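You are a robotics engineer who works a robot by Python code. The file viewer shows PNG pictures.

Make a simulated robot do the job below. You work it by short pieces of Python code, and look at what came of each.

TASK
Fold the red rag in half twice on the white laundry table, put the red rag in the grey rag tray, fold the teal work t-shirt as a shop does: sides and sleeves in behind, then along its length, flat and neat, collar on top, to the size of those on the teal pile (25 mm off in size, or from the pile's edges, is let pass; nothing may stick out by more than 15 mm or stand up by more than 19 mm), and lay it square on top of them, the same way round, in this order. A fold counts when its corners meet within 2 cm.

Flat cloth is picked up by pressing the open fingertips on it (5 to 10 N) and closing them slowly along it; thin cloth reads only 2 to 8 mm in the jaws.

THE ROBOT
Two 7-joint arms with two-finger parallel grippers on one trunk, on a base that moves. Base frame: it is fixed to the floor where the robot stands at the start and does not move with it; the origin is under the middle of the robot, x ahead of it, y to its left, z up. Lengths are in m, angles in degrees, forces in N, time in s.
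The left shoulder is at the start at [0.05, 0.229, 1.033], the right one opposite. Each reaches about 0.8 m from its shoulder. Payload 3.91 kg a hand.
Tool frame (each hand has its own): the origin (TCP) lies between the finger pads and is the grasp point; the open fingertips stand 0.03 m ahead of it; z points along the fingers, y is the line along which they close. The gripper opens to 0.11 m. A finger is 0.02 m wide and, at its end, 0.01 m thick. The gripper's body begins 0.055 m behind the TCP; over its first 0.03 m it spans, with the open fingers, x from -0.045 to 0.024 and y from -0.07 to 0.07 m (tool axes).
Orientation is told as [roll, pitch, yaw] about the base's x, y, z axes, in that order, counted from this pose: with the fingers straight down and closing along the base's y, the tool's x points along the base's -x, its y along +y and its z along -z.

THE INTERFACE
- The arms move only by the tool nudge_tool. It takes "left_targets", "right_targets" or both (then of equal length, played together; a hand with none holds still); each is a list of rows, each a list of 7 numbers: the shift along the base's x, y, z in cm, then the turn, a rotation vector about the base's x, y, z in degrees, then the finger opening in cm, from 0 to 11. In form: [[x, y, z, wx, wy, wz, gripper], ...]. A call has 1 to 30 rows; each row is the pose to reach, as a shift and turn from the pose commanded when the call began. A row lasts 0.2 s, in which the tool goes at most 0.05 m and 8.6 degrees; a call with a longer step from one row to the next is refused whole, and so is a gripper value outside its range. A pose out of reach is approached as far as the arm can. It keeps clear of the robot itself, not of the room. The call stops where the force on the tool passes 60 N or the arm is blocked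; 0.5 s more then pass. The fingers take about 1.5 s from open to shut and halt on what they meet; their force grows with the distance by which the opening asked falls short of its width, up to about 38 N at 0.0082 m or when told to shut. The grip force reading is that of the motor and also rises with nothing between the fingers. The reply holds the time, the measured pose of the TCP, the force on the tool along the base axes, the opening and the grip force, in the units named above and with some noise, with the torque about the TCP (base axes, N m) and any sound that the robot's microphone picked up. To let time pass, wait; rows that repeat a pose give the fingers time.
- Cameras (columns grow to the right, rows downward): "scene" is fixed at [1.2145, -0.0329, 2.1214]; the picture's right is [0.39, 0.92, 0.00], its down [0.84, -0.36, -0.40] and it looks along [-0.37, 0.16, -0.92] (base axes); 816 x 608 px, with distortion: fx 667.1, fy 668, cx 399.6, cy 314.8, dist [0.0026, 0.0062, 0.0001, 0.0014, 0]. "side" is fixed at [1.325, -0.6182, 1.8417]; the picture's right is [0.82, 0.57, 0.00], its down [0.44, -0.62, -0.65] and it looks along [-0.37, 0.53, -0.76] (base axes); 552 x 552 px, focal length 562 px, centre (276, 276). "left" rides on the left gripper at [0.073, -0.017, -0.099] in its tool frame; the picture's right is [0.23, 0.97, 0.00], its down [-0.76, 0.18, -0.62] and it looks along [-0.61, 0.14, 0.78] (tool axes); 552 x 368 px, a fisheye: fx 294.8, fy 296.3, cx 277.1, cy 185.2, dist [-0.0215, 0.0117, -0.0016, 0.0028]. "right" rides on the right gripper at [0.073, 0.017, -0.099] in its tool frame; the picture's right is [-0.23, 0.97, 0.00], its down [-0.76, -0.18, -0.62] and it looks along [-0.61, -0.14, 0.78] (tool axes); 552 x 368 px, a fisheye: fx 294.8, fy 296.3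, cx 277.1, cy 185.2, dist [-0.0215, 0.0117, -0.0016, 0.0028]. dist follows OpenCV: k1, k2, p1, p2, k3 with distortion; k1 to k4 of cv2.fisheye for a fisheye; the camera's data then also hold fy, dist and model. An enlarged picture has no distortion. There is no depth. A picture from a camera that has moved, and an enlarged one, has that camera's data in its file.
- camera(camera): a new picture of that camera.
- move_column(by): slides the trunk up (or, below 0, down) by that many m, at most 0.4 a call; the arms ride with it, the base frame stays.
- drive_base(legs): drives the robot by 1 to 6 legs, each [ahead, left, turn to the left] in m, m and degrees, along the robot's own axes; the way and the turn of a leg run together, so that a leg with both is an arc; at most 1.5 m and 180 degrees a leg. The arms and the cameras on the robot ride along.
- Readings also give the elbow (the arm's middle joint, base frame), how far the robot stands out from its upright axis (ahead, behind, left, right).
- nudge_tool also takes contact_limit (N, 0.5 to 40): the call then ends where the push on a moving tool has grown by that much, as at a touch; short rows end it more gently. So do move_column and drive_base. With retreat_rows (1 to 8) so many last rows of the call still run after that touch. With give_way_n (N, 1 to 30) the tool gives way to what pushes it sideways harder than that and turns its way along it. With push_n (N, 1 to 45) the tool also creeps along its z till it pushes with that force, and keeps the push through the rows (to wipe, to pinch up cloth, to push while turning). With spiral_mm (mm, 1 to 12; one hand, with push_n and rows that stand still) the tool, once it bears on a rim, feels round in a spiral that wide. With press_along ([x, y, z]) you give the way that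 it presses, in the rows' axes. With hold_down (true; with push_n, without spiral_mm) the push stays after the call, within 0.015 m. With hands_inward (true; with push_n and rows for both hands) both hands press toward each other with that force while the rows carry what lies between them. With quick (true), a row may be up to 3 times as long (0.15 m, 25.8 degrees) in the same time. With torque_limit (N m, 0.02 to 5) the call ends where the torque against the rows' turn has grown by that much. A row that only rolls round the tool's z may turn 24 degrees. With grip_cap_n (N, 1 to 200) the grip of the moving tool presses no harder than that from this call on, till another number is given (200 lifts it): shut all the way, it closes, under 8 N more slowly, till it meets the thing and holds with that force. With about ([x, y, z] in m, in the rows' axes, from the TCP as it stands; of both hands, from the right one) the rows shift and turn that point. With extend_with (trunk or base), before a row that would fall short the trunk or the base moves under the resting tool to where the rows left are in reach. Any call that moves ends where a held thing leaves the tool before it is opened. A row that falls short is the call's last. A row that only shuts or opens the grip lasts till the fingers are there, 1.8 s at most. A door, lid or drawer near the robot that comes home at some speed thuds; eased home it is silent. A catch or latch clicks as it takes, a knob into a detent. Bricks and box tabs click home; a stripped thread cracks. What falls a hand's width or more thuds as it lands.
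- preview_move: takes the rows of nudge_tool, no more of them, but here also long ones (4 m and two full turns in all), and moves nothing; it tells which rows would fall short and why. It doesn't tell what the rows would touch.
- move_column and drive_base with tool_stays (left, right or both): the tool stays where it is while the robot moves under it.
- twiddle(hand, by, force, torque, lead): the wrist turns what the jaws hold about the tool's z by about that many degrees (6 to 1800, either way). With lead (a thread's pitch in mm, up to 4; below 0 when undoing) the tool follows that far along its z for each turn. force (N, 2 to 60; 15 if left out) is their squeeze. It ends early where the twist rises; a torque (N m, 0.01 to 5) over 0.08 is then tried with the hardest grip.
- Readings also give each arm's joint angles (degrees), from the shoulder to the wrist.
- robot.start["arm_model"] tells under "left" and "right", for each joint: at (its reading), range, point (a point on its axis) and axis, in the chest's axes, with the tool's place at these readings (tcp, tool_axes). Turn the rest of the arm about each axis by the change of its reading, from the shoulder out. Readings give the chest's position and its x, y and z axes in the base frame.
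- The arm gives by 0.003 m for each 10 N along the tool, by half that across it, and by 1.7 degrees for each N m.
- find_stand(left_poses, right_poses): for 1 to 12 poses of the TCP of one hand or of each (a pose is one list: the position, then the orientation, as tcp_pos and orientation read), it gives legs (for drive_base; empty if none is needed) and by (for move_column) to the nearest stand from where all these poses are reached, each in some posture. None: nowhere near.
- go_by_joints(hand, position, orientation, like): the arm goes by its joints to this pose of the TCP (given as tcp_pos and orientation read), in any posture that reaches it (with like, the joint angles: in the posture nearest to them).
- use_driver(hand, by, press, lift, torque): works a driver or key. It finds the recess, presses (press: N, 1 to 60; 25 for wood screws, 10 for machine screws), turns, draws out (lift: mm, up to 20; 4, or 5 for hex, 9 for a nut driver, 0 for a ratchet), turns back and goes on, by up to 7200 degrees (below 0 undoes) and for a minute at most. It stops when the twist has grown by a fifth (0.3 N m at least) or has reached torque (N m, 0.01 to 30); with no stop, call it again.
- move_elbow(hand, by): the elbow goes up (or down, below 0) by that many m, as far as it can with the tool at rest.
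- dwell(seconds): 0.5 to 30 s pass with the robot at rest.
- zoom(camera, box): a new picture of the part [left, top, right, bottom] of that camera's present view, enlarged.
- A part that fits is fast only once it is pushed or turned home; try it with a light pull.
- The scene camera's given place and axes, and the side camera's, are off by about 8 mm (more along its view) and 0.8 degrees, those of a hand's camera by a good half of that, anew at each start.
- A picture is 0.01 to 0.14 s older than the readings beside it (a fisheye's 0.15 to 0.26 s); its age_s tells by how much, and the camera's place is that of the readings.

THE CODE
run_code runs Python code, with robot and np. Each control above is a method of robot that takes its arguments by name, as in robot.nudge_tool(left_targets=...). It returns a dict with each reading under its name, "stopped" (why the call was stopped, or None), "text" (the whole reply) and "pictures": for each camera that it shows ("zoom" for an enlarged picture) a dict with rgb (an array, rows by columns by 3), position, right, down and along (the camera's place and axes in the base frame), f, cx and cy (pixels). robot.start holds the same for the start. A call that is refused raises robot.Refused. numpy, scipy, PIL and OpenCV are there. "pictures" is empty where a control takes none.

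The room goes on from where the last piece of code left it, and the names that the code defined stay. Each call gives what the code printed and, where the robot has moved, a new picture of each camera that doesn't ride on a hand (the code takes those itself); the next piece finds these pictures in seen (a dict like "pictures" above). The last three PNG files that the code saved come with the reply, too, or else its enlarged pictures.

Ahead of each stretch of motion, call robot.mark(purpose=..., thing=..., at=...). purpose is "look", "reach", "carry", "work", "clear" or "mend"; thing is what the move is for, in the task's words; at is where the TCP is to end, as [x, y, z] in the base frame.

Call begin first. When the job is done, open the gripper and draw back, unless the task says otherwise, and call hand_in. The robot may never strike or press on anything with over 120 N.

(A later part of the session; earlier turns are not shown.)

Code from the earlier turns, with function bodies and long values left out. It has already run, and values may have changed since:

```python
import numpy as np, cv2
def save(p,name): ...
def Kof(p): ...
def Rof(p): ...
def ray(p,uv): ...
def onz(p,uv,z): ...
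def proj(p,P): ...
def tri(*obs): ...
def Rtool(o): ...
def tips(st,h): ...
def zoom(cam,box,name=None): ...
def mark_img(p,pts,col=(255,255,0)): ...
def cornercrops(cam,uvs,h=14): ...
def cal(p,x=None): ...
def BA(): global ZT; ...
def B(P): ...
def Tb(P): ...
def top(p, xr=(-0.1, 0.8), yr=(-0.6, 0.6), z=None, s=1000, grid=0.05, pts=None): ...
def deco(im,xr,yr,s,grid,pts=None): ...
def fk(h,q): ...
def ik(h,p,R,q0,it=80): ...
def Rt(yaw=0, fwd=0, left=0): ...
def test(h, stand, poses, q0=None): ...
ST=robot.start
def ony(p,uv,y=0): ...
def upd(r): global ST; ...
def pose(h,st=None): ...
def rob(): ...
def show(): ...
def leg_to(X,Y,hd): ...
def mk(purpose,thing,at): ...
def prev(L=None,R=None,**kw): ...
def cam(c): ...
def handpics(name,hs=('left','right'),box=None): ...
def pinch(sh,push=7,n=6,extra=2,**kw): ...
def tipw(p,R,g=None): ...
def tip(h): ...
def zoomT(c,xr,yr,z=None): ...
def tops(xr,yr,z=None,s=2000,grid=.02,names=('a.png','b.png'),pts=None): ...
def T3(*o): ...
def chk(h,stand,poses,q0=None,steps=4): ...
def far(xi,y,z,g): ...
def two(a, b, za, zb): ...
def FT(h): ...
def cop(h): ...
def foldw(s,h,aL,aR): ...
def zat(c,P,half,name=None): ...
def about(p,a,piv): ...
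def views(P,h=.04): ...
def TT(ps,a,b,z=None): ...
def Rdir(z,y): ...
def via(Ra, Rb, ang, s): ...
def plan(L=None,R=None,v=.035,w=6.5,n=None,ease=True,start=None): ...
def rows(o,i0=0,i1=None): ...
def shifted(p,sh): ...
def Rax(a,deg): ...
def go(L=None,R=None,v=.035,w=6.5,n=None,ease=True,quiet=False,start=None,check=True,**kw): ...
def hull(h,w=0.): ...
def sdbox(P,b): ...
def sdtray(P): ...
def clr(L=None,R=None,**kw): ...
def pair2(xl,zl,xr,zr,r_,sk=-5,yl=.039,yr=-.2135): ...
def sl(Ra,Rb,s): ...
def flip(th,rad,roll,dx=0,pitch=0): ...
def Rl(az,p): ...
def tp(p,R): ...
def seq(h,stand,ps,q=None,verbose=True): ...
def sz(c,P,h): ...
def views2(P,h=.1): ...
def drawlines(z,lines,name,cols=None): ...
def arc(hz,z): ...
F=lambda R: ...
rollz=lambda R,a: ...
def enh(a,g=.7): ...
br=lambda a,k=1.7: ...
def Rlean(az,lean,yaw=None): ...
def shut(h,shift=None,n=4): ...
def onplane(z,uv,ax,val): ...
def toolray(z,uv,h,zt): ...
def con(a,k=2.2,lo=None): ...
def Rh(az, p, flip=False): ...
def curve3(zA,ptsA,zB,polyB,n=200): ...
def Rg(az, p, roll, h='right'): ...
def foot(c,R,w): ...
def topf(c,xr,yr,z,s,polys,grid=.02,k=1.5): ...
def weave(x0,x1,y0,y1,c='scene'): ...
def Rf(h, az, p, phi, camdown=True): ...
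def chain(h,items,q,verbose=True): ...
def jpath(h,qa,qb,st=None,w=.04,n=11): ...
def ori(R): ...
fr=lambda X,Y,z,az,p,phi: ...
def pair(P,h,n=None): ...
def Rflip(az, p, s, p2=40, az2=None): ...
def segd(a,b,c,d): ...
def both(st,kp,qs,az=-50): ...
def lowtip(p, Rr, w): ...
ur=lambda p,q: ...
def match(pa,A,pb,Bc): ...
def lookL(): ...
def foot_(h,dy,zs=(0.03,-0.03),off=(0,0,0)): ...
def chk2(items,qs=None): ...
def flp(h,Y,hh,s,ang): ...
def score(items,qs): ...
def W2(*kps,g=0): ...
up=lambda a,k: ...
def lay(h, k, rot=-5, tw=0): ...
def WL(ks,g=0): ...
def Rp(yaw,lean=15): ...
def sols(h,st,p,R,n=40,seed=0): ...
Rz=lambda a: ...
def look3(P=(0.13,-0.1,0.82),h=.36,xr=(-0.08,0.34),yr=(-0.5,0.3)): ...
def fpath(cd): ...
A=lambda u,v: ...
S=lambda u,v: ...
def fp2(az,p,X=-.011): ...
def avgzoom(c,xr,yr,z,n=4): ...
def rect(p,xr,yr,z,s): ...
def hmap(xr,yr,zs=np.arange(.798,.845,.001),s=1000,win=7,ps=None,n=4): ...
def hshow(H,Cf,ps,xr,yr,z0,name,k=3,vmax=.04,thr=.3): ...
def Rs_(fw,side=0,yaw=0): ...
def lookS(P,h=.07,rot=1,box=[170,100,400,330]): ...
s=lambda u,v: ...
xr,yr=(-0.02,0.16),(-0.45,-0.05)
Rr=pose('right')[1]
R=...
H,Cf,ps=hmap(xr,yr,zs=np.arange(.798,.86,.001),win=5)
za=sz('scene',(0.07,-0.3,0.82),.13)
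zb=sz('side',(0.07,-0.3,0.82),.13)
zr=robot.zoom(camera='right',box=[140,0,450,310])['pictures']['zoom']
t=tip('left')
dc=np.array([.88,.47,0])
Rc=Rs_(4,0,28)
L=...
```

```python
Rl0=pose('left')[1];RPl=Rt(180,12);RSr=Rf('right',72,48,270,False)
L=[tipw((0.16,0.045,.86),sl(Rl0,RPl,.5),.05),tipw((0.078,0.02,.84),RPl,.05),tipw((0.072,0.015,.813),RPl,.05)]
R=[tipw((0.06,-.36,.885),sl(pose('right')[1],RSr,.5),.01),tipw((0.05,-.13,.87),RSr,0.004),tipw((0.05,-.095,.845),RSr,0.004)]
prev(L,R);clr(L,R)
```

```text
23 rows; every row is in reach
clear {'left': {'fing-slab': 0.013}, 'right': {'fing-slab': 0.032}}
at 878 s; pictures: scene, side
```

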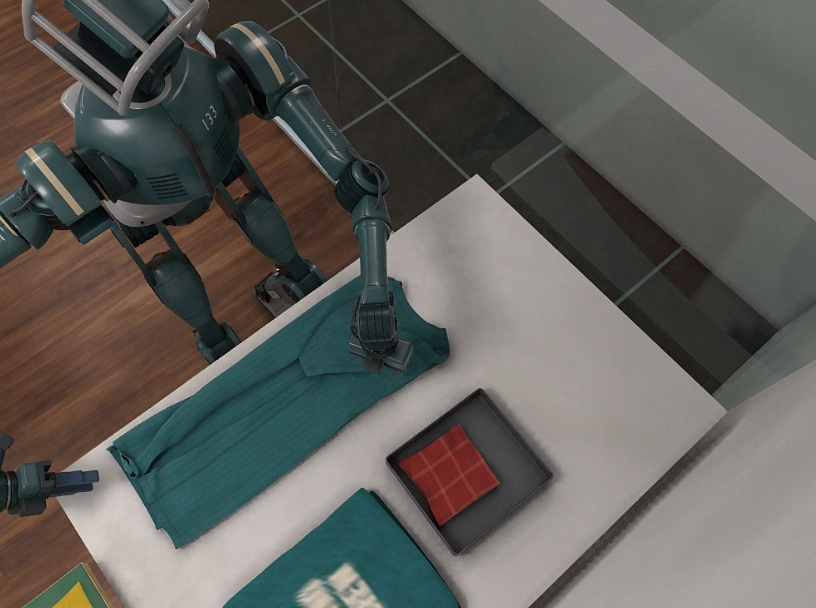

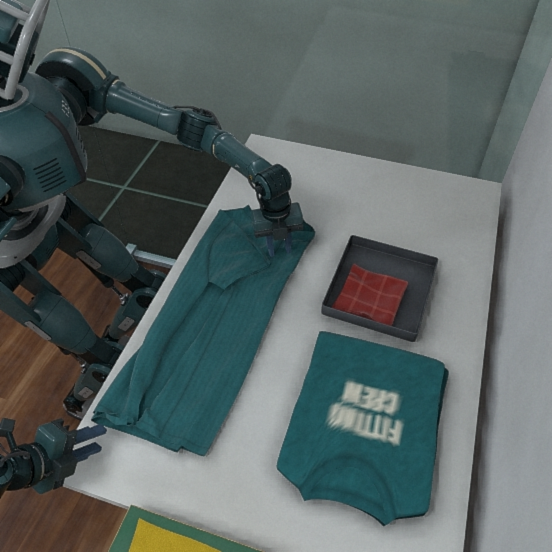

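```python
mk('work','teal work t-shirt',(0.07,-0.47,.84))
r=go(L,R,v=.03,quiet=True)
r=go([(None,None,.05)],n=5,push_n=5,press_along=[0,0,-1],hold_down=True)
print(tip('left'))
p,Rr=pose('right');w=ST['right_width']
z1=sz('side',(0.05,-.1,.83),.06);z2=sz('scene',(0.05,-.1,.83),.06);save(np.hstack([br(z2['rgb'][:552],1.8),br(z1['rgb'],1.8)]),'a.png')
print(Rr.round(2),w)
```

```text
t 885.9 stopped None robot [-0.358 -0.001  1.85   1.102]
  left [0.0662 0.0149 0.8346] z [ 0.2  -0.   -0.98] y [-0. -1.  0.] w 0.0482 F [-0.8 -0.5  4.1] gf 0.4 elb [-0.04  0.31  0.99] [  68   16  -81  102 -122   95   80]
  right [ 0.0434 -0.1146  0.8679] z [ 0.21  0.64 -0.74] y [0.23 0.71 0.67] w 0.0036 F [-0.5 -0.5 -0.1] gf 0.1 elb [-0.09 -0.41  1.23] [-53 140  22 125  21   2 160]
[0.0723 0.0149 0.8052]
[[-0.95  0.23  0.21]
 [ 0.31  0.71  0.64]
 [-0.    0.67 -0.74]] 0.0036
at 886 s; pictures: scene, side, a.png
```

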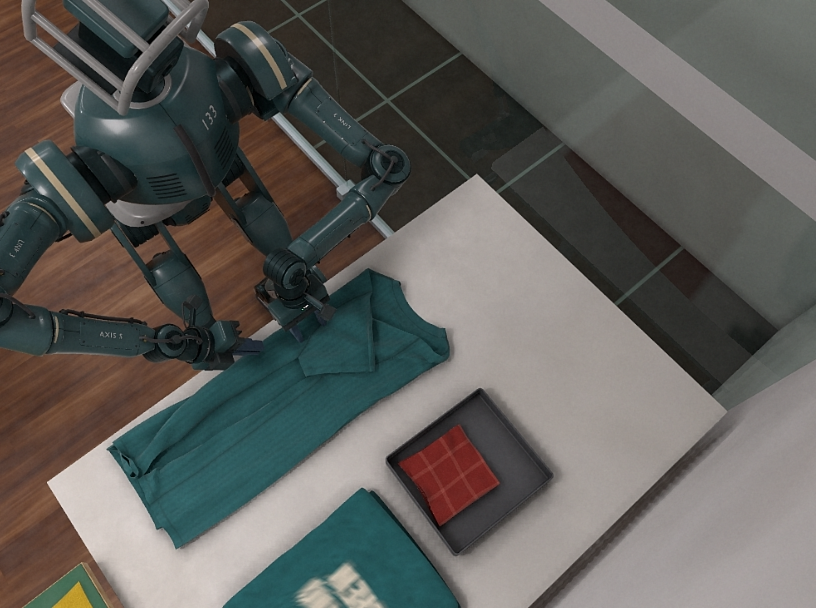

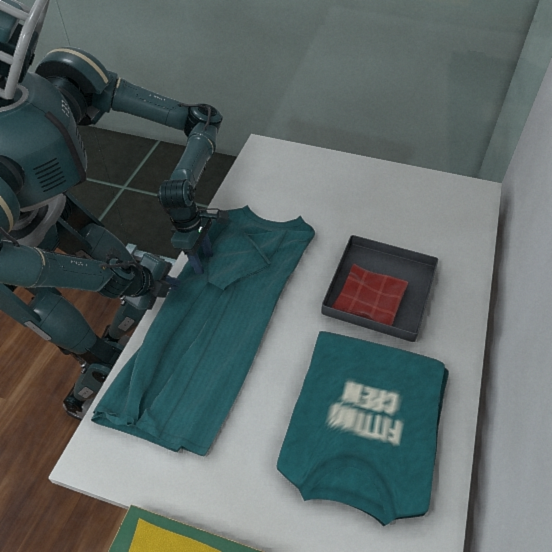

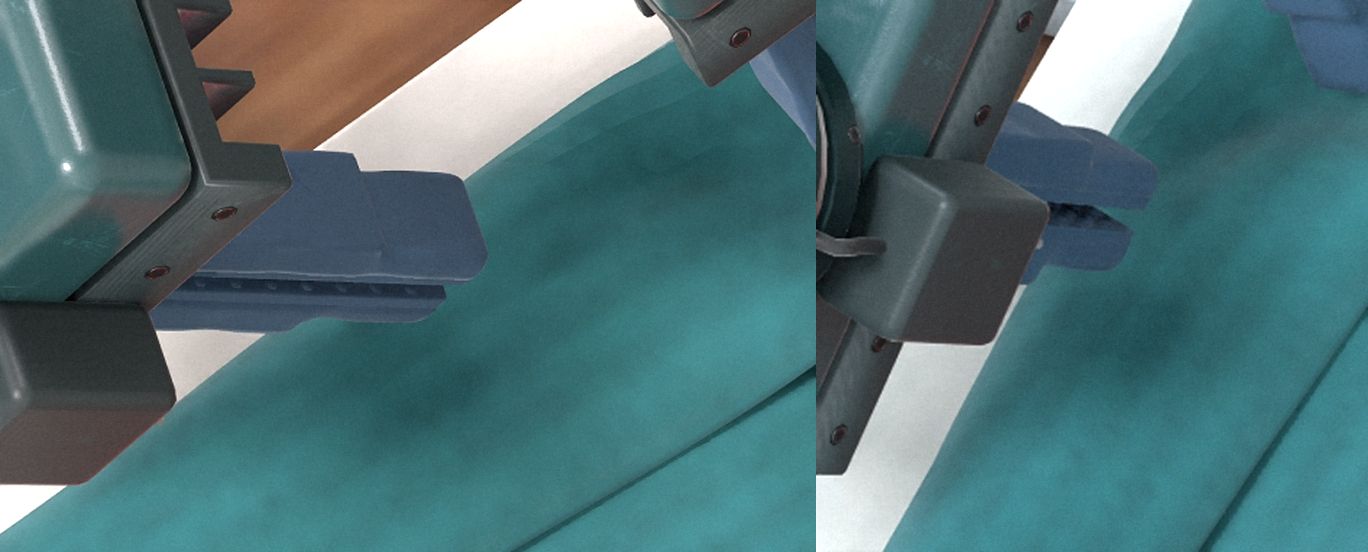

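```python
zs_=.8205
R=[tipw((0.052,-.10,zs_+.003),RSr,0.004),tipw((0.053,-.14,zs_),RSr,0.004),tipw((0.055,-.24,zs_+.001),RSr,0.004),tipw((0.065,-.31,zs_+.001),RSr,0.004),tipw((0.078,-.38,zs_),RSr,0.004),tipw((0.08,-.445,zs_-.001),RSr,0.004),tipw((0.08,-.465,.85),RSr,0.004)]
prev(R=R)
r=go(R=R,v=.016)
xr,yr=(-0.02,0.16),(-0.47,-0.05)
H,Cf,ps=hmap(xr,yr,zs=np.arange(.798,.85,.001),win=5);hshow(H,Cf,ps,xr,yr,ZT,'a.png',vmax=.05)
za=sz('scene',(0.07,-0.27,0.82),.16);zb=sz('side',(0.07,-0.27,0.82),.16);save(np.hstack([br(za['rgb'][:552],1.8),br(zb['rgb'],1.8)]),'b.png')
zr=robot.zoom(camera='right',box=[140,0,450,310])['pictures']['zoom'];save(up(br(np.rot90(zr['rgb'],1),2),1.8),'c.png')
```

```text
14 rows; every row is in reach
t 892.3 stopped None robot [-0.358 -0.001  1.85   1.102]
  left [0.066  0.0147 0.8345] z [ 0.2   0.   -0.98] y [-0. -1. -0.] w 0.0482 F [0.  0.  4.5] gf 0.3 elb [-0.04  0.31  0.99] [  68   16  -81  102 -122   95   80]
  right [ 0.0742 -0.484   0.8721] z [ 0.21  0.63 -0.74] y [0.23 0.71 0.67] w 0.0036 F [-0.3 -0.5  0. ] gf 0.0 elb [-0.17 -0.49  1.21] [-43 122 -15  74  11  64 143]
at 892 s; pictures: scene, side, a.png, b.png, c.png
```

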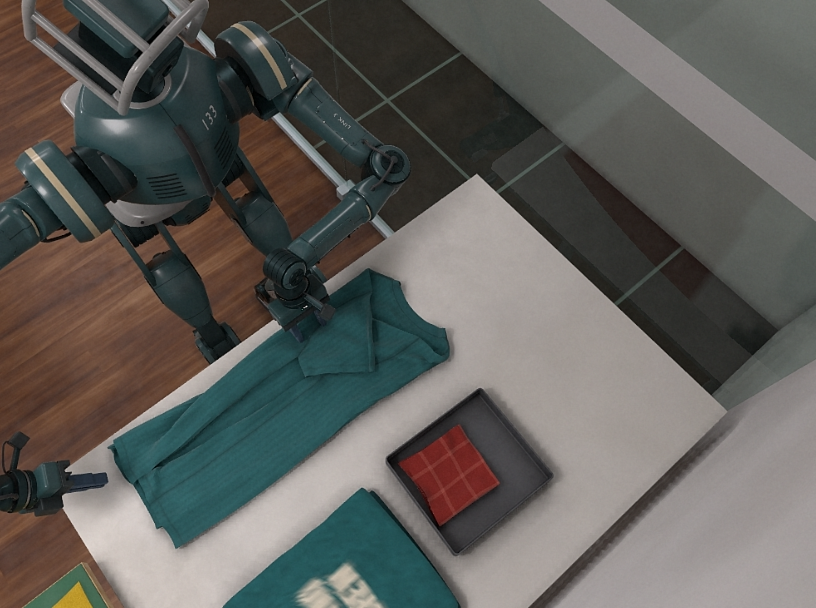

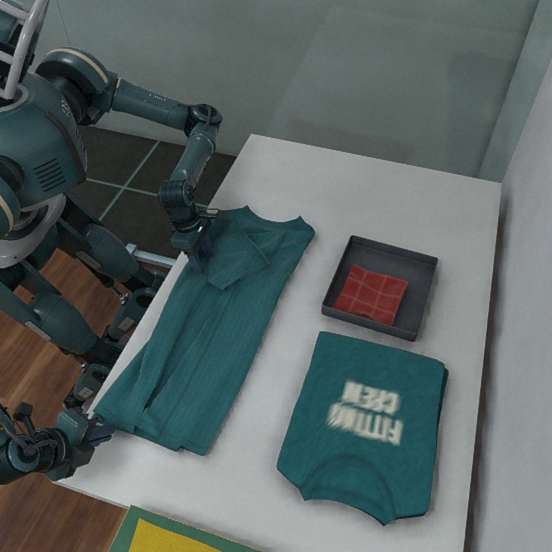

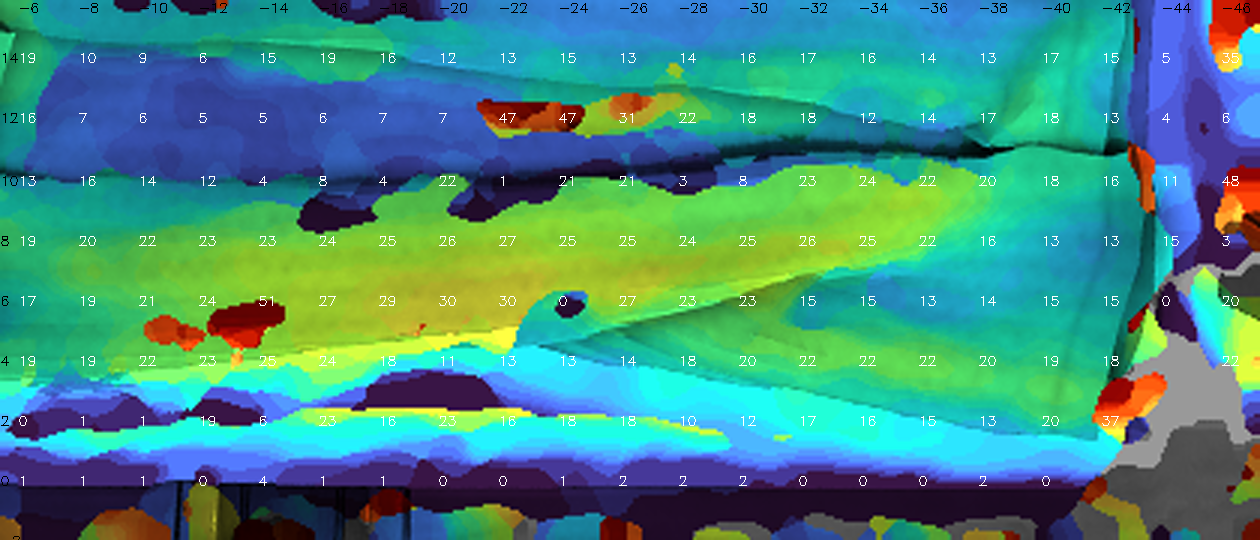

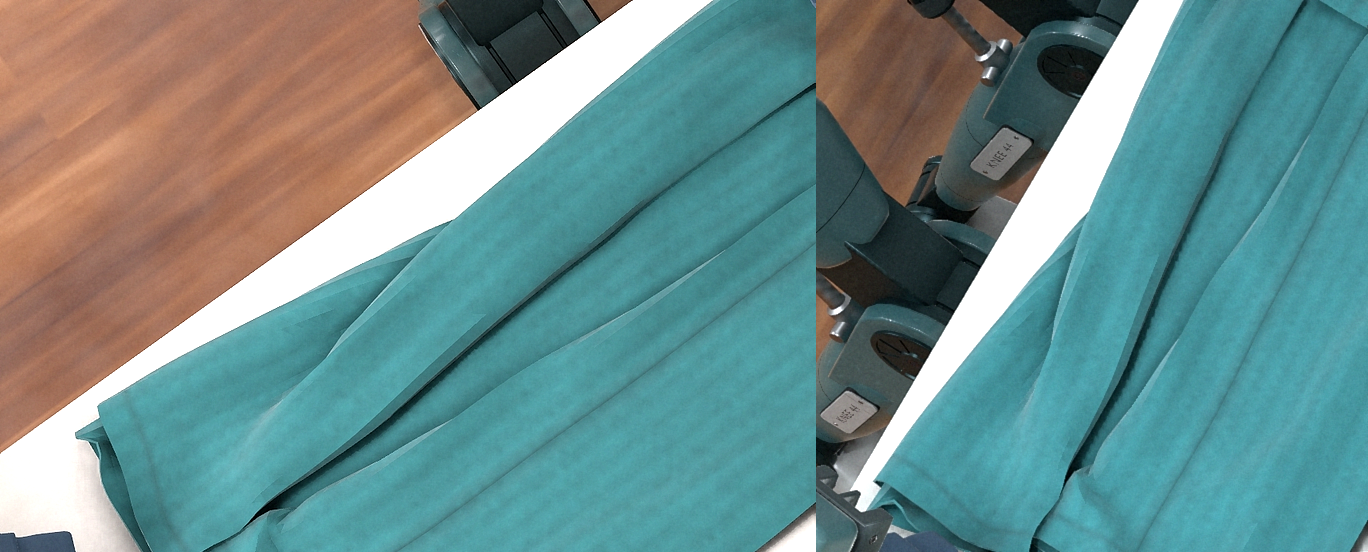

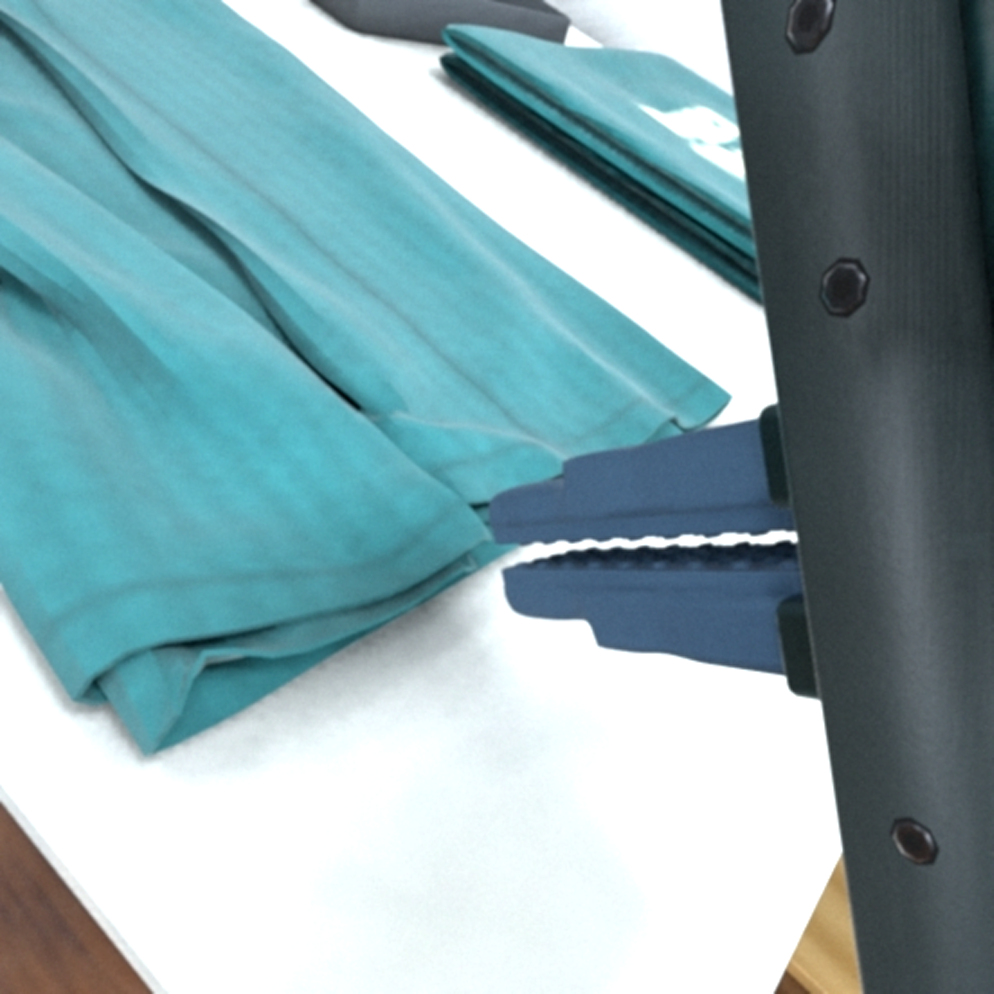

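```python
R=[tipw((0.055,-.33,.855),RSr,0.004),tipw((0.056,-.285,.838),RSr,0.004),tipw((0.056,-.28,.8195),RSr,0.004),tipw((0.036,-.272,.819),RSr,0.004),tipw((0.014,-.265,.819),RSr,0.004),tipw((0.0,-.27,.85),RSr,0.004)]
prev(R=R)
mk('work','teal work t-shirt',(0.0,-0.29,.87))
r=go(R=R[:2],v=.03,quiet=True);r=go(R=R[2:],v=.009)
def lookF():
    H,Cf,ps=hmap(xr,yr,zs=np.arange(.798,.85,.001),win=5);hshow(H,Cf,ps,xr,yr,ZT,'a.png',vmax=.05)
    za=sz('scene',(0.07,-0.25,0.82),.16);zb=sz('side',(0.07,-0.25,0.82),.16);save(np.hstack([br(za['rgb'][:552],1.8),br(zb['rgb'],1.8)]),'b.png')
    zr=robot.zoom(camera='right',box=[140,0,450,310])['pictures']['zoom'];save(up(br(np.rot90(zr['rgb'],1),2),1.8),'c.png')
lookF()
```

```text
10 rows; every row is in reach
t 898.0 stopped None robot [-0.358 -0.001  1.85   1.102]
  left [0.0661 0.0145 0.8344] z [ 0.2   0.   -0.98] y [-0. -1. -0.] w 0.0482 F [-0.2  0.4  5. ] gf 0.4 elb [-0.04  0.31  0.99] [  68   16  -81  102 -122   95   80]
  right [-0.006  -0.2886  0.8732] z [ 0.21  0.64 -0.74] y [0.23 0.7  0.67] w 0.0036 F [-0.2 -0.7  0.1] gf 0.0 elb [-0.2  -0.47  1.27] [-24 129 -22 124  17  27 142]
at 898 s; pictures: scene, side, a.png, b.png, c.png
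```

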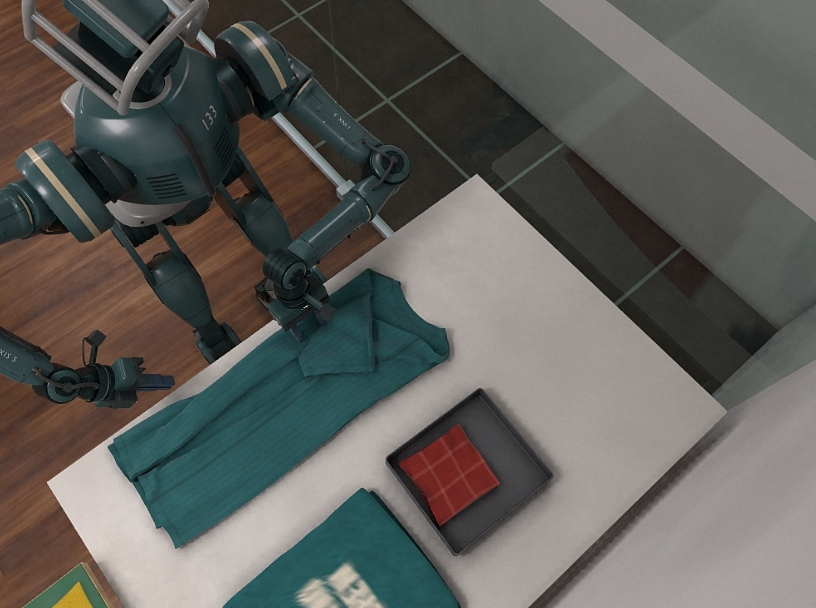

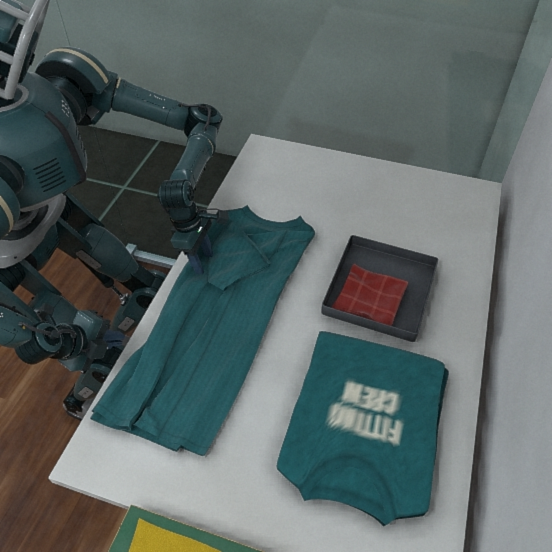

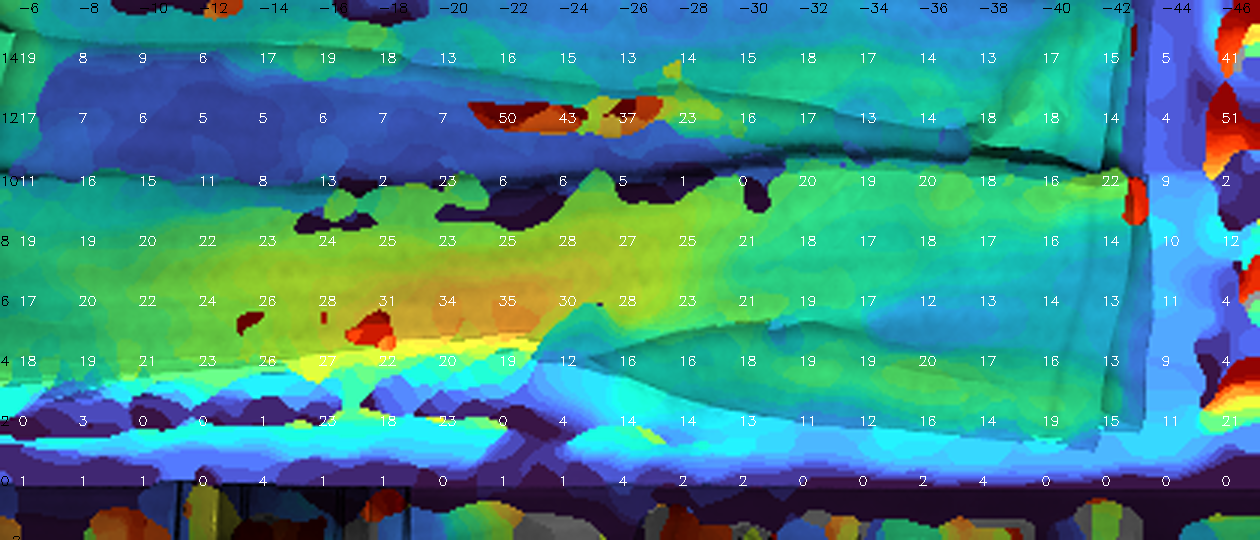

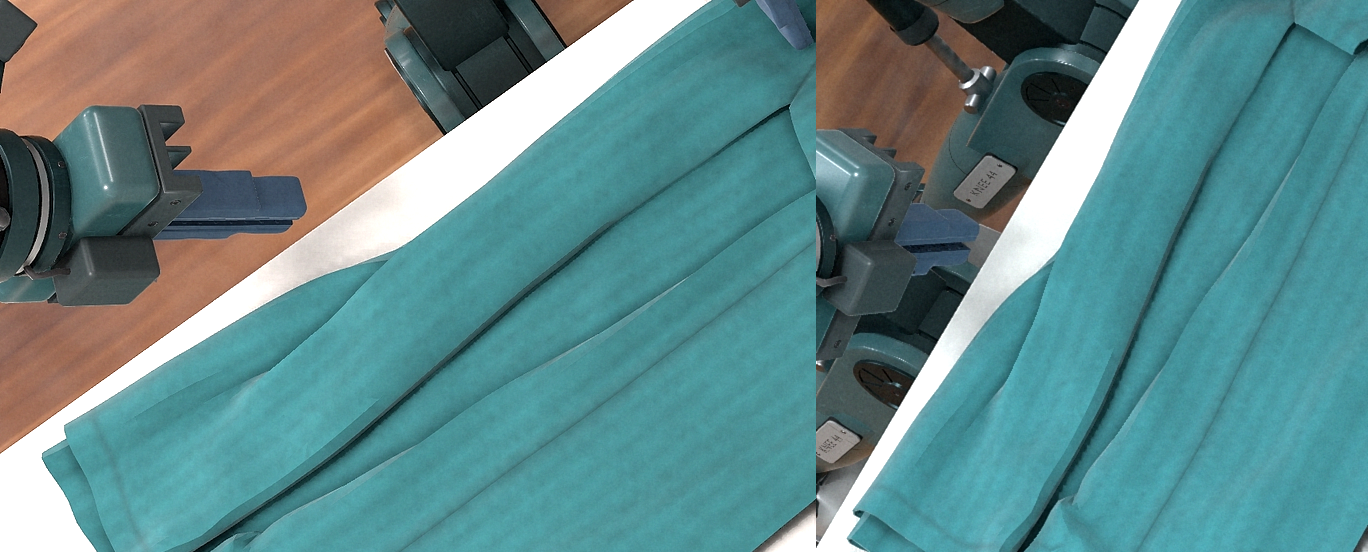

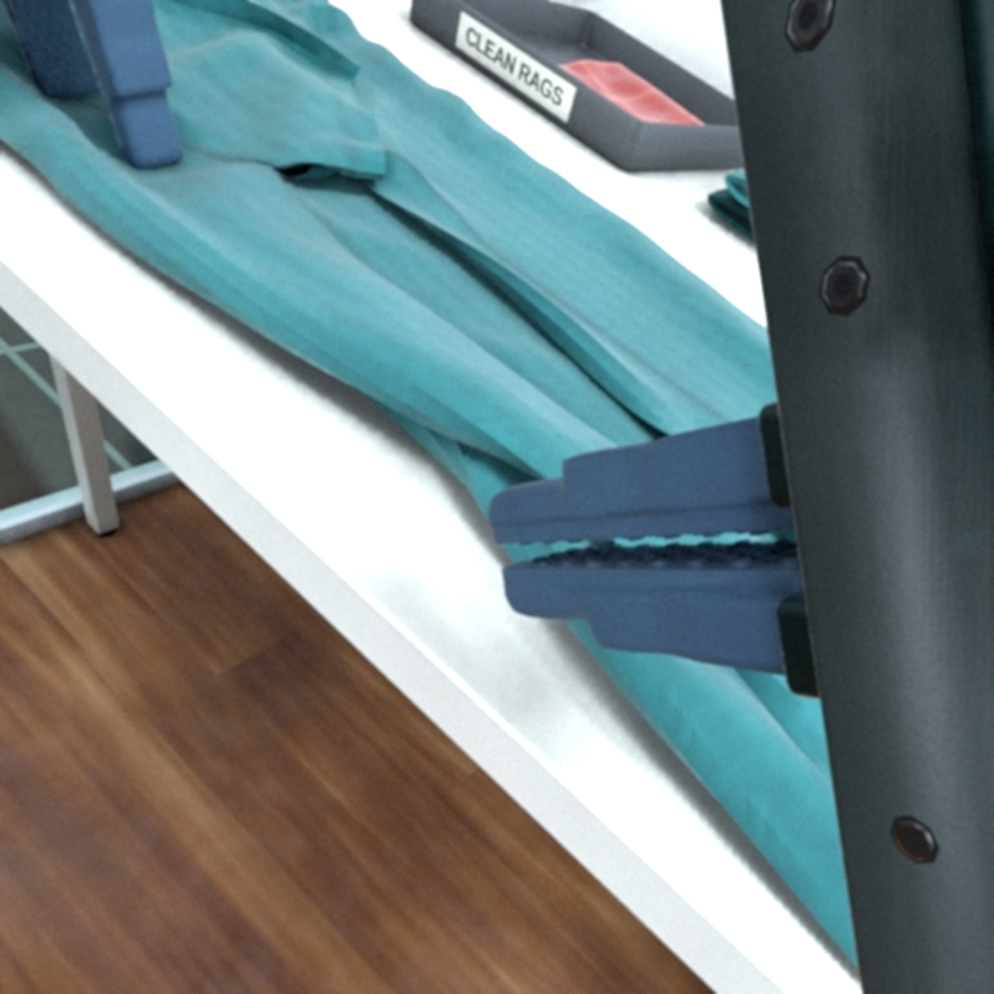

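```python
R=[tipw((0.045,-.245,.852),RSr,0.004),tipw((0.056,-.238,.84),RSr,0.004),tipw((0.057,-.236,.8195),RSr,0.004),tipw((0.036,-.226,.8185),RSr,0.004),tipw((0.012,-.218,.8185),RSr,0.004),tipw((-0.005,-.225,.85),RSr,0.004)]
r=go(R=R[:2],v=.03,quiet=True);r=go(R=R[2:],v=.009)
lookF()
```

```text
t 902.0 stopped None robot [-0.358 -0.001  1.85   1.101]
  left [0.0661 0.0146 0.8344] z [ 0.2   0.   -0.98] y [-0. -1. -0.] w 0.0482 F [-0.2  0.4  4.7] gf 0.1 elb [-0.04  0.31  0.99] [  68   16  -81  102 -122   95   80]
  right [-0.0117 -0.2453  0.8726] z [ 0.21  0.64 -0.74] y [0.22 0.71 0.67] w 0.0036 F [-0.2 -0.6 -0.2] gf 0.0 elb [-0.19 -0.47  1.26] [-27 128 -15 129  18  19 144]
at 902 s; pictures: scene, side, a.png, b.png, c.png
```

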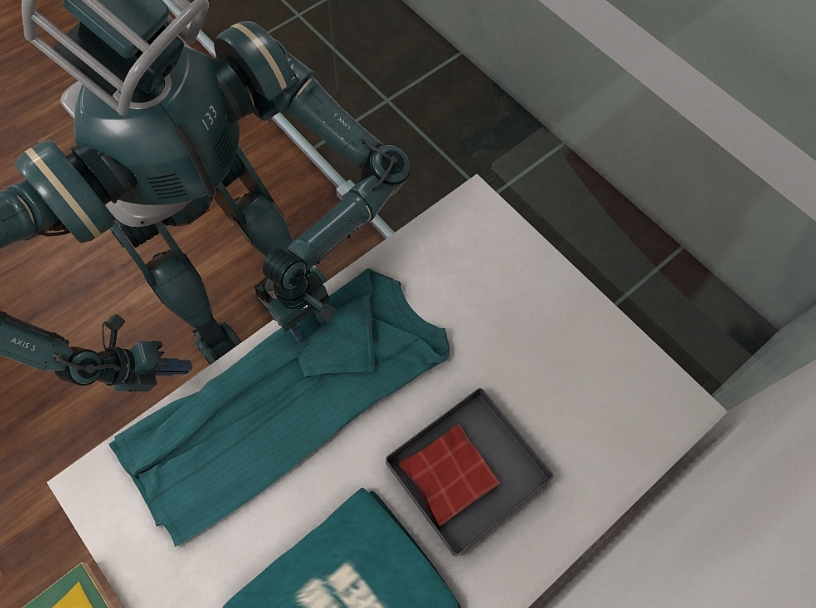

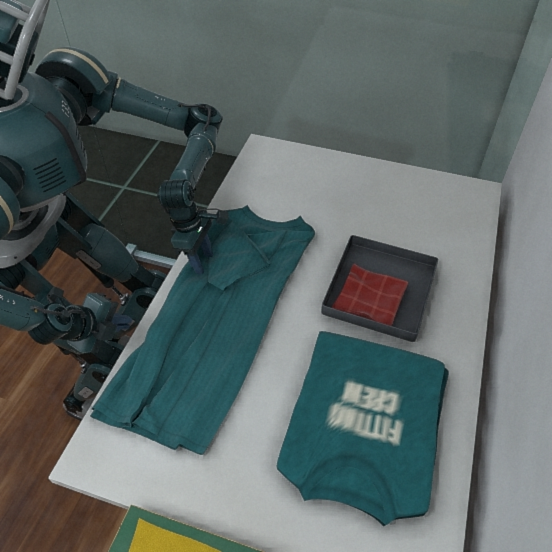

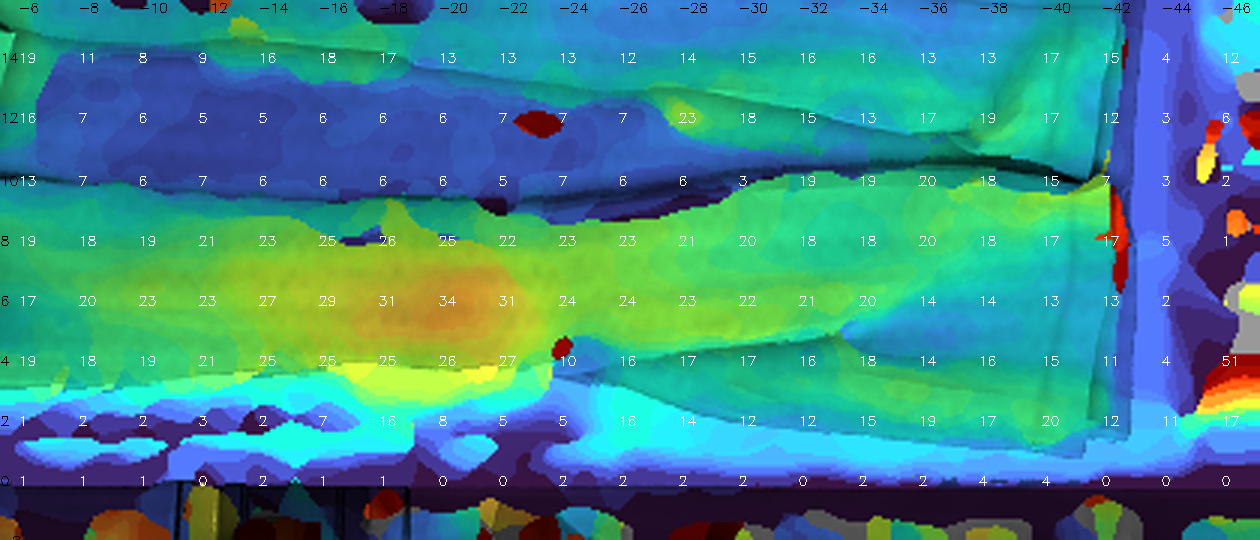

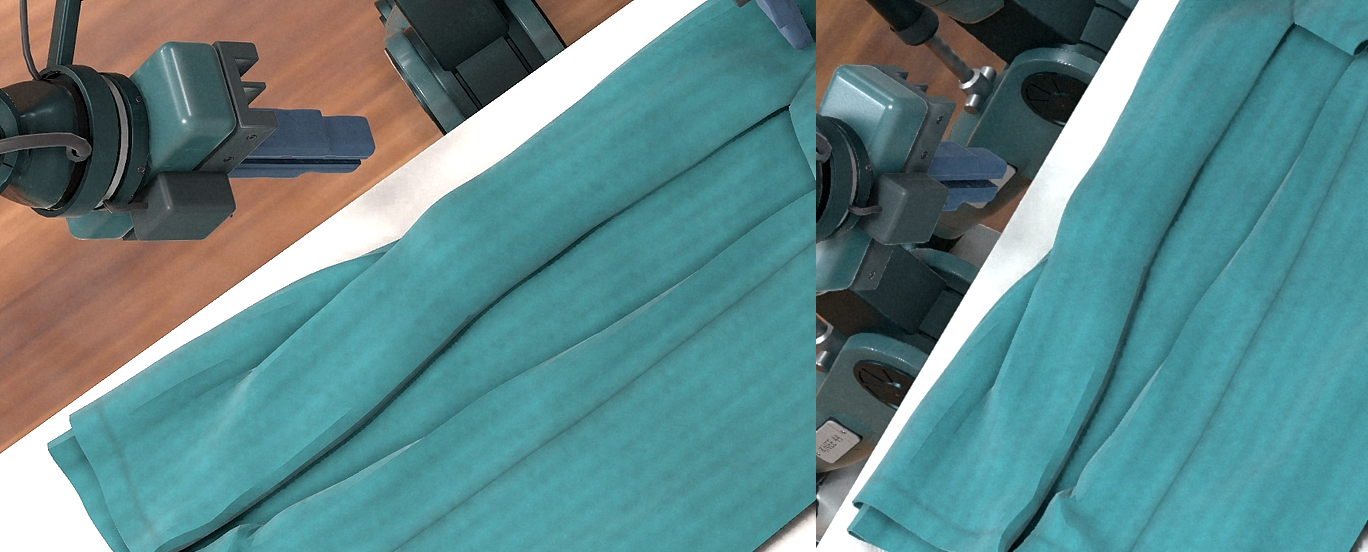

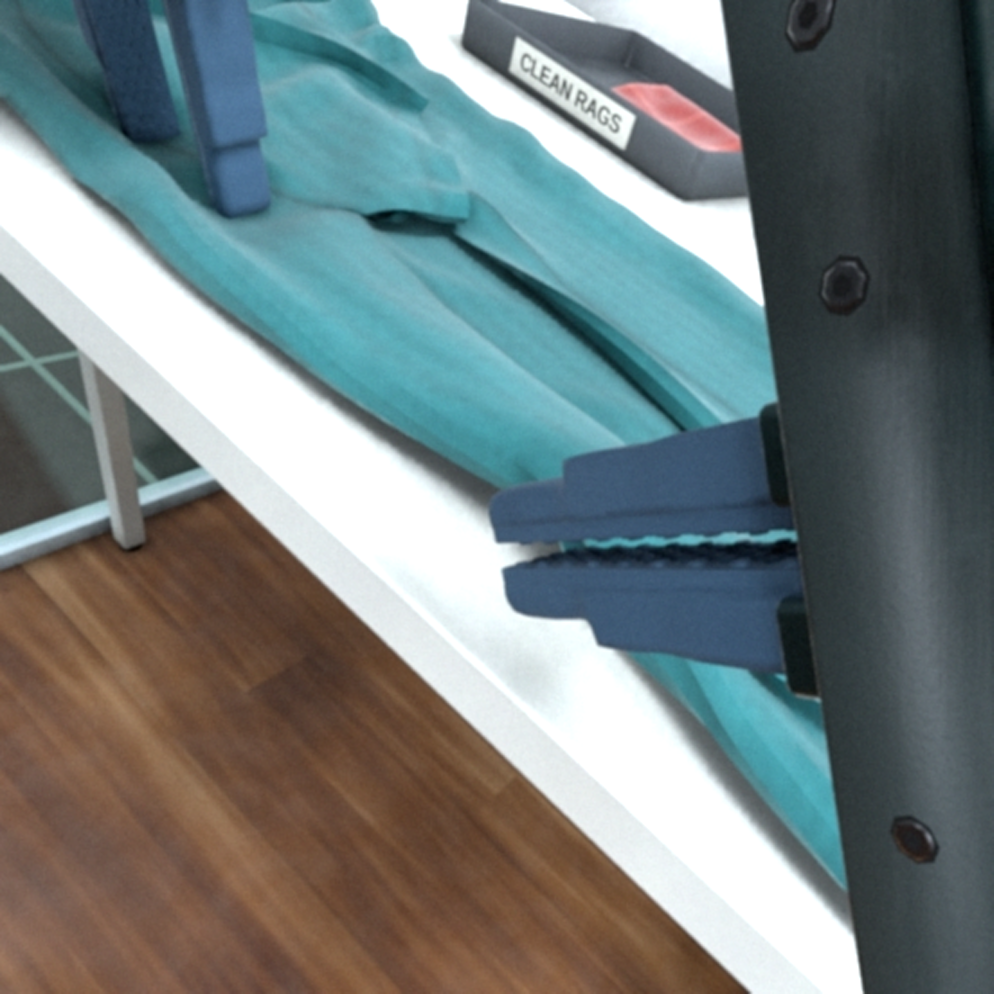

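```python
t=tip('left');Rl0=pose('left')[1];RP2=Rflip(-55,55,0)
L=[tipw(t+[0,0,.03],Rl0,.045),tipw((0.16,-.08,.865),sl(Rl0,RP2,.7),.015),tipw((0.212,-.17,.84),RP2,.004),tipw((0.214,-.175,.818),RP2,.004)]
R=[tipw((0.01,-.21,.855),RSr,.004),tipw((0.03,-.19,.855),RSr,.004),tipw((0.042,-.185,.845),RSr,.004),tipw((0.043,-.183,.824),RSr,.004)]
prev(L,R)
mk('work','teal work t-shirt',(0.02,-0.2,.835))
r=go(L,R,v=.03,quiet=True)
r=go([(None,None,.004)],[(None,None,.004)],n=7,push_n=5,press_along=[0,0,-1],hold_down=True)
print(tip('left'),tip('right'))
lookF()
```

```text
12 rows; every row is in reach
t 907.0 stopped None robot [-0.358 -0.001  1.85   1.102]
  left [ 0.2039 -0.1605  0.8338] z [ 0.34 -0.47 -0.82] y [ 0.47 -0.67  0.58] w 0.0043 F [-0.3  1.4  5.2] gf 0.1 elb [-0.04  0.17  0.97] [  64  -10  -68   56 -128   60   92]
  right [ 0.0363 -0.2018  0.8355] z [ 0.21  0.63 -0.74] y [0.23 0.71 0.67] w 0.0033 F [-0.4 -0.4  1.5] gf 0.0 elb [-0.12 -0.45  1.22] [-50 131   8 121  23  12 144]
[ 0.214  -0.1745  0.8093] [ 0.0426 -0.1828  0.8132]
at 907 s; pictures: scene, side, a.png, b.png, c.png
```

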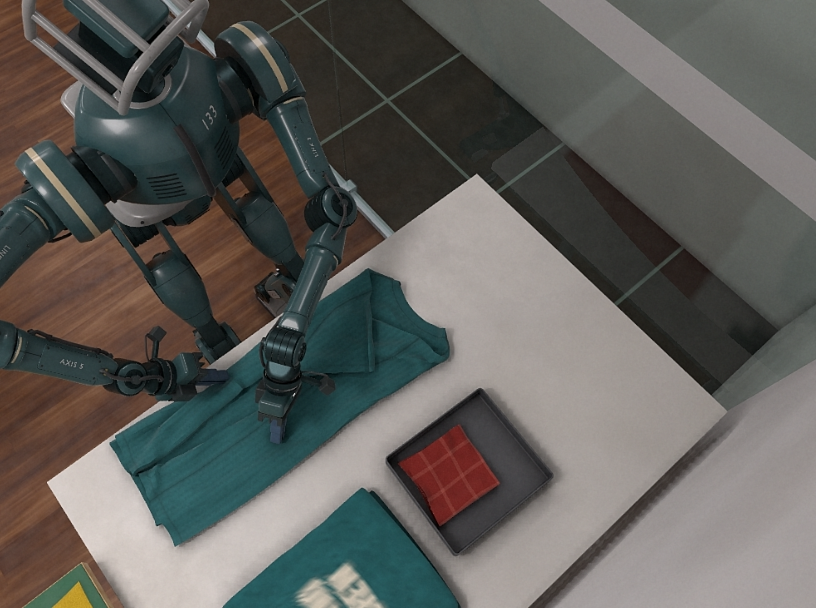

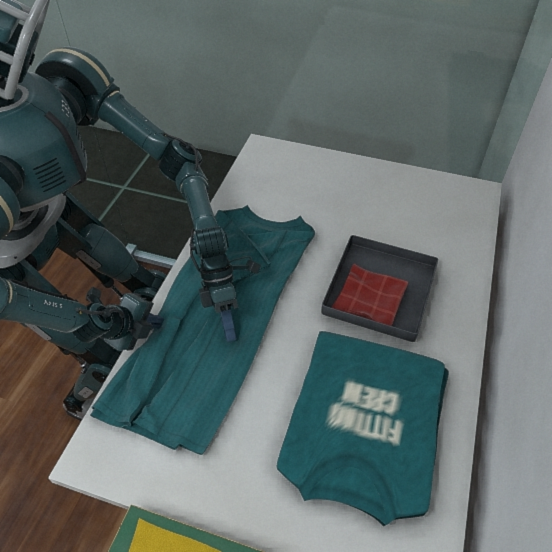

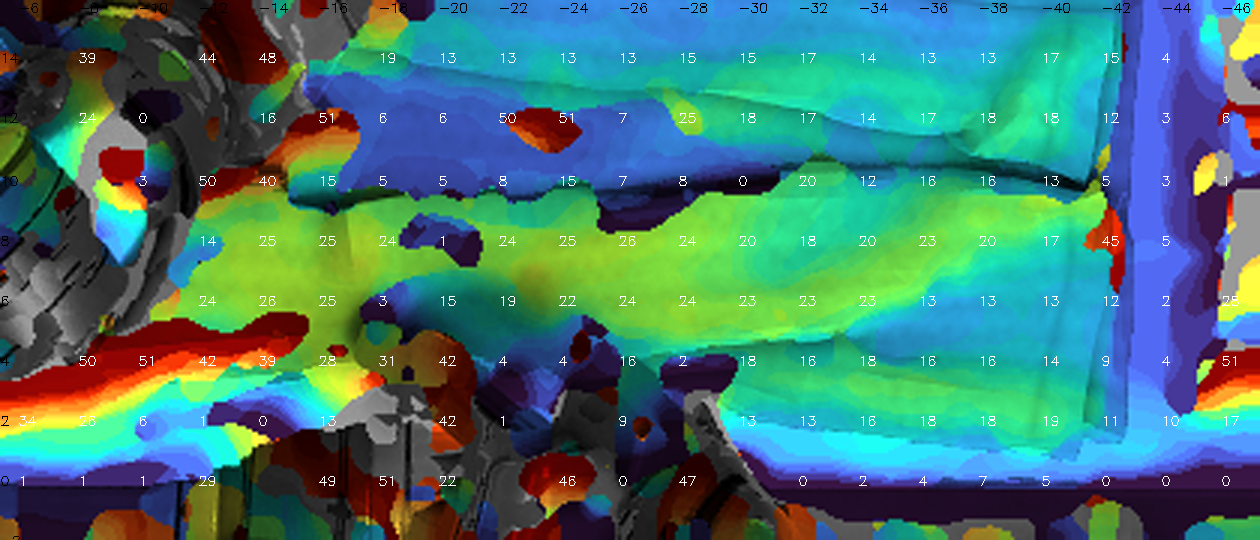

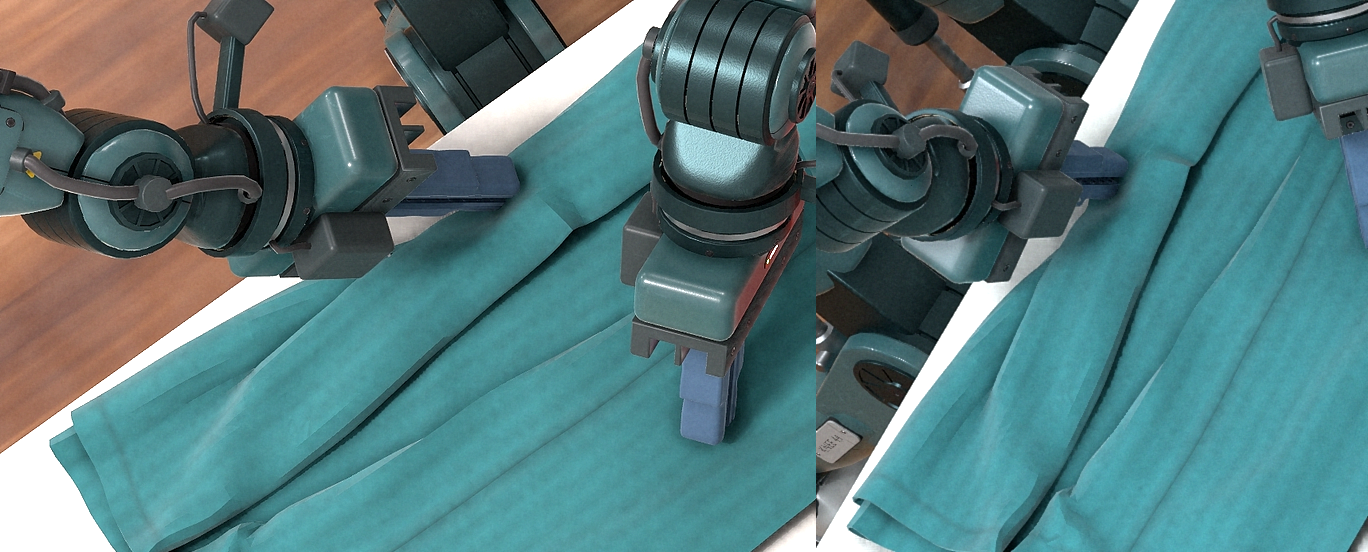

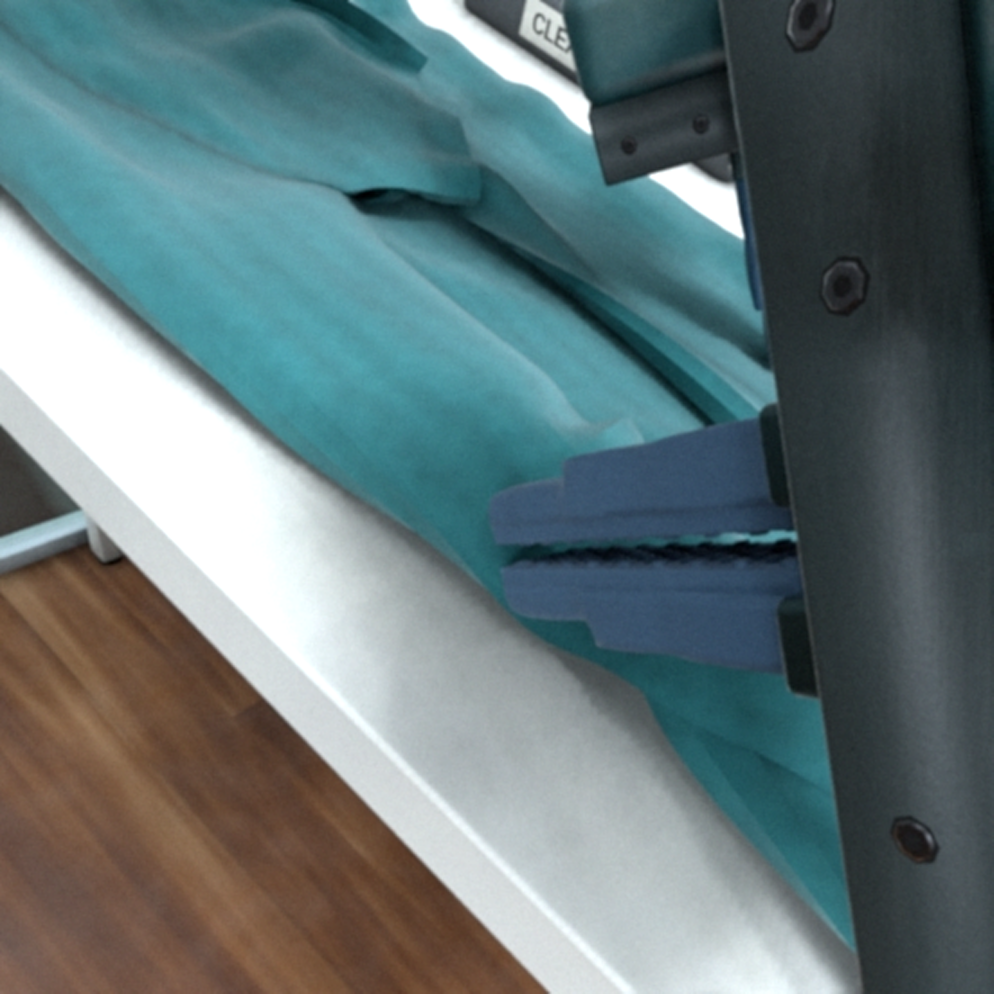

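```python
t=tip('right')
r=go(R=[(None,None,.004),tipw(t+[-.017,0,0],RSr,.004)],n=7,push_n=4,press_along=[0,0,-1])
t=tip('right');print(t)
r=go(R=[tipw(t+[-.003,0,.02],RSr,.004),tipw(t+[-.04,-.02,.05],RSr,.01)],v=.02)
lookF()
```

```text
t 909.0 stopped None robot [-0.358 -0.001  1.85   1.102]
  left [ 0.2039 -0.1604  0.8338] z [ 0.34 -0.47 -0.82] y [ 0.47 -0.67  0.58] w 0.0043 F [-0.5  1.   5.3] gf 0.1 elb [-0.04  0.17  0.97] [  64  -10  -68   56 -128   60   92]
  right [ 0.0196 -0.2016  0.8317] z [ 0.21  0.64 -0.74] y [0.23 0.7  0.67] w 0.0033 F [ 0.6 -0.7  2.4] gf 0.0 elb [-0.13 -0.46  1.21] [-49 128   6 124  22  10 143]
[ 0.0257 -0.1824  0.8095]
t 910.8 stopped None robot [-0.358 -0.001  1.85   1.102]
  left [ 0.2039 -0.1605  0.8339] z [ 0.34 -0.47 -0.82] y [ 0.47 -0.67  0.58] w 0.0043 F [-0.4  1.2  4.9] gf 0.0 elb [-0.04  0.17  0.97] [  64  -10  -68   56 -128   60   92]
  right [-0.0207 -0.2212  0.8811] z [ 0.21  0.64 -0.74] y [0.23 0.71 0.67] w 0.0102 F [-0.  -0.4 -0.5] gf 0.0 elb [-0.18 -0.46  1.27] [-27 130 -12 134  22  15 143]
at 911 s; pictures: scene, side, a.png, b.png, c.png
```

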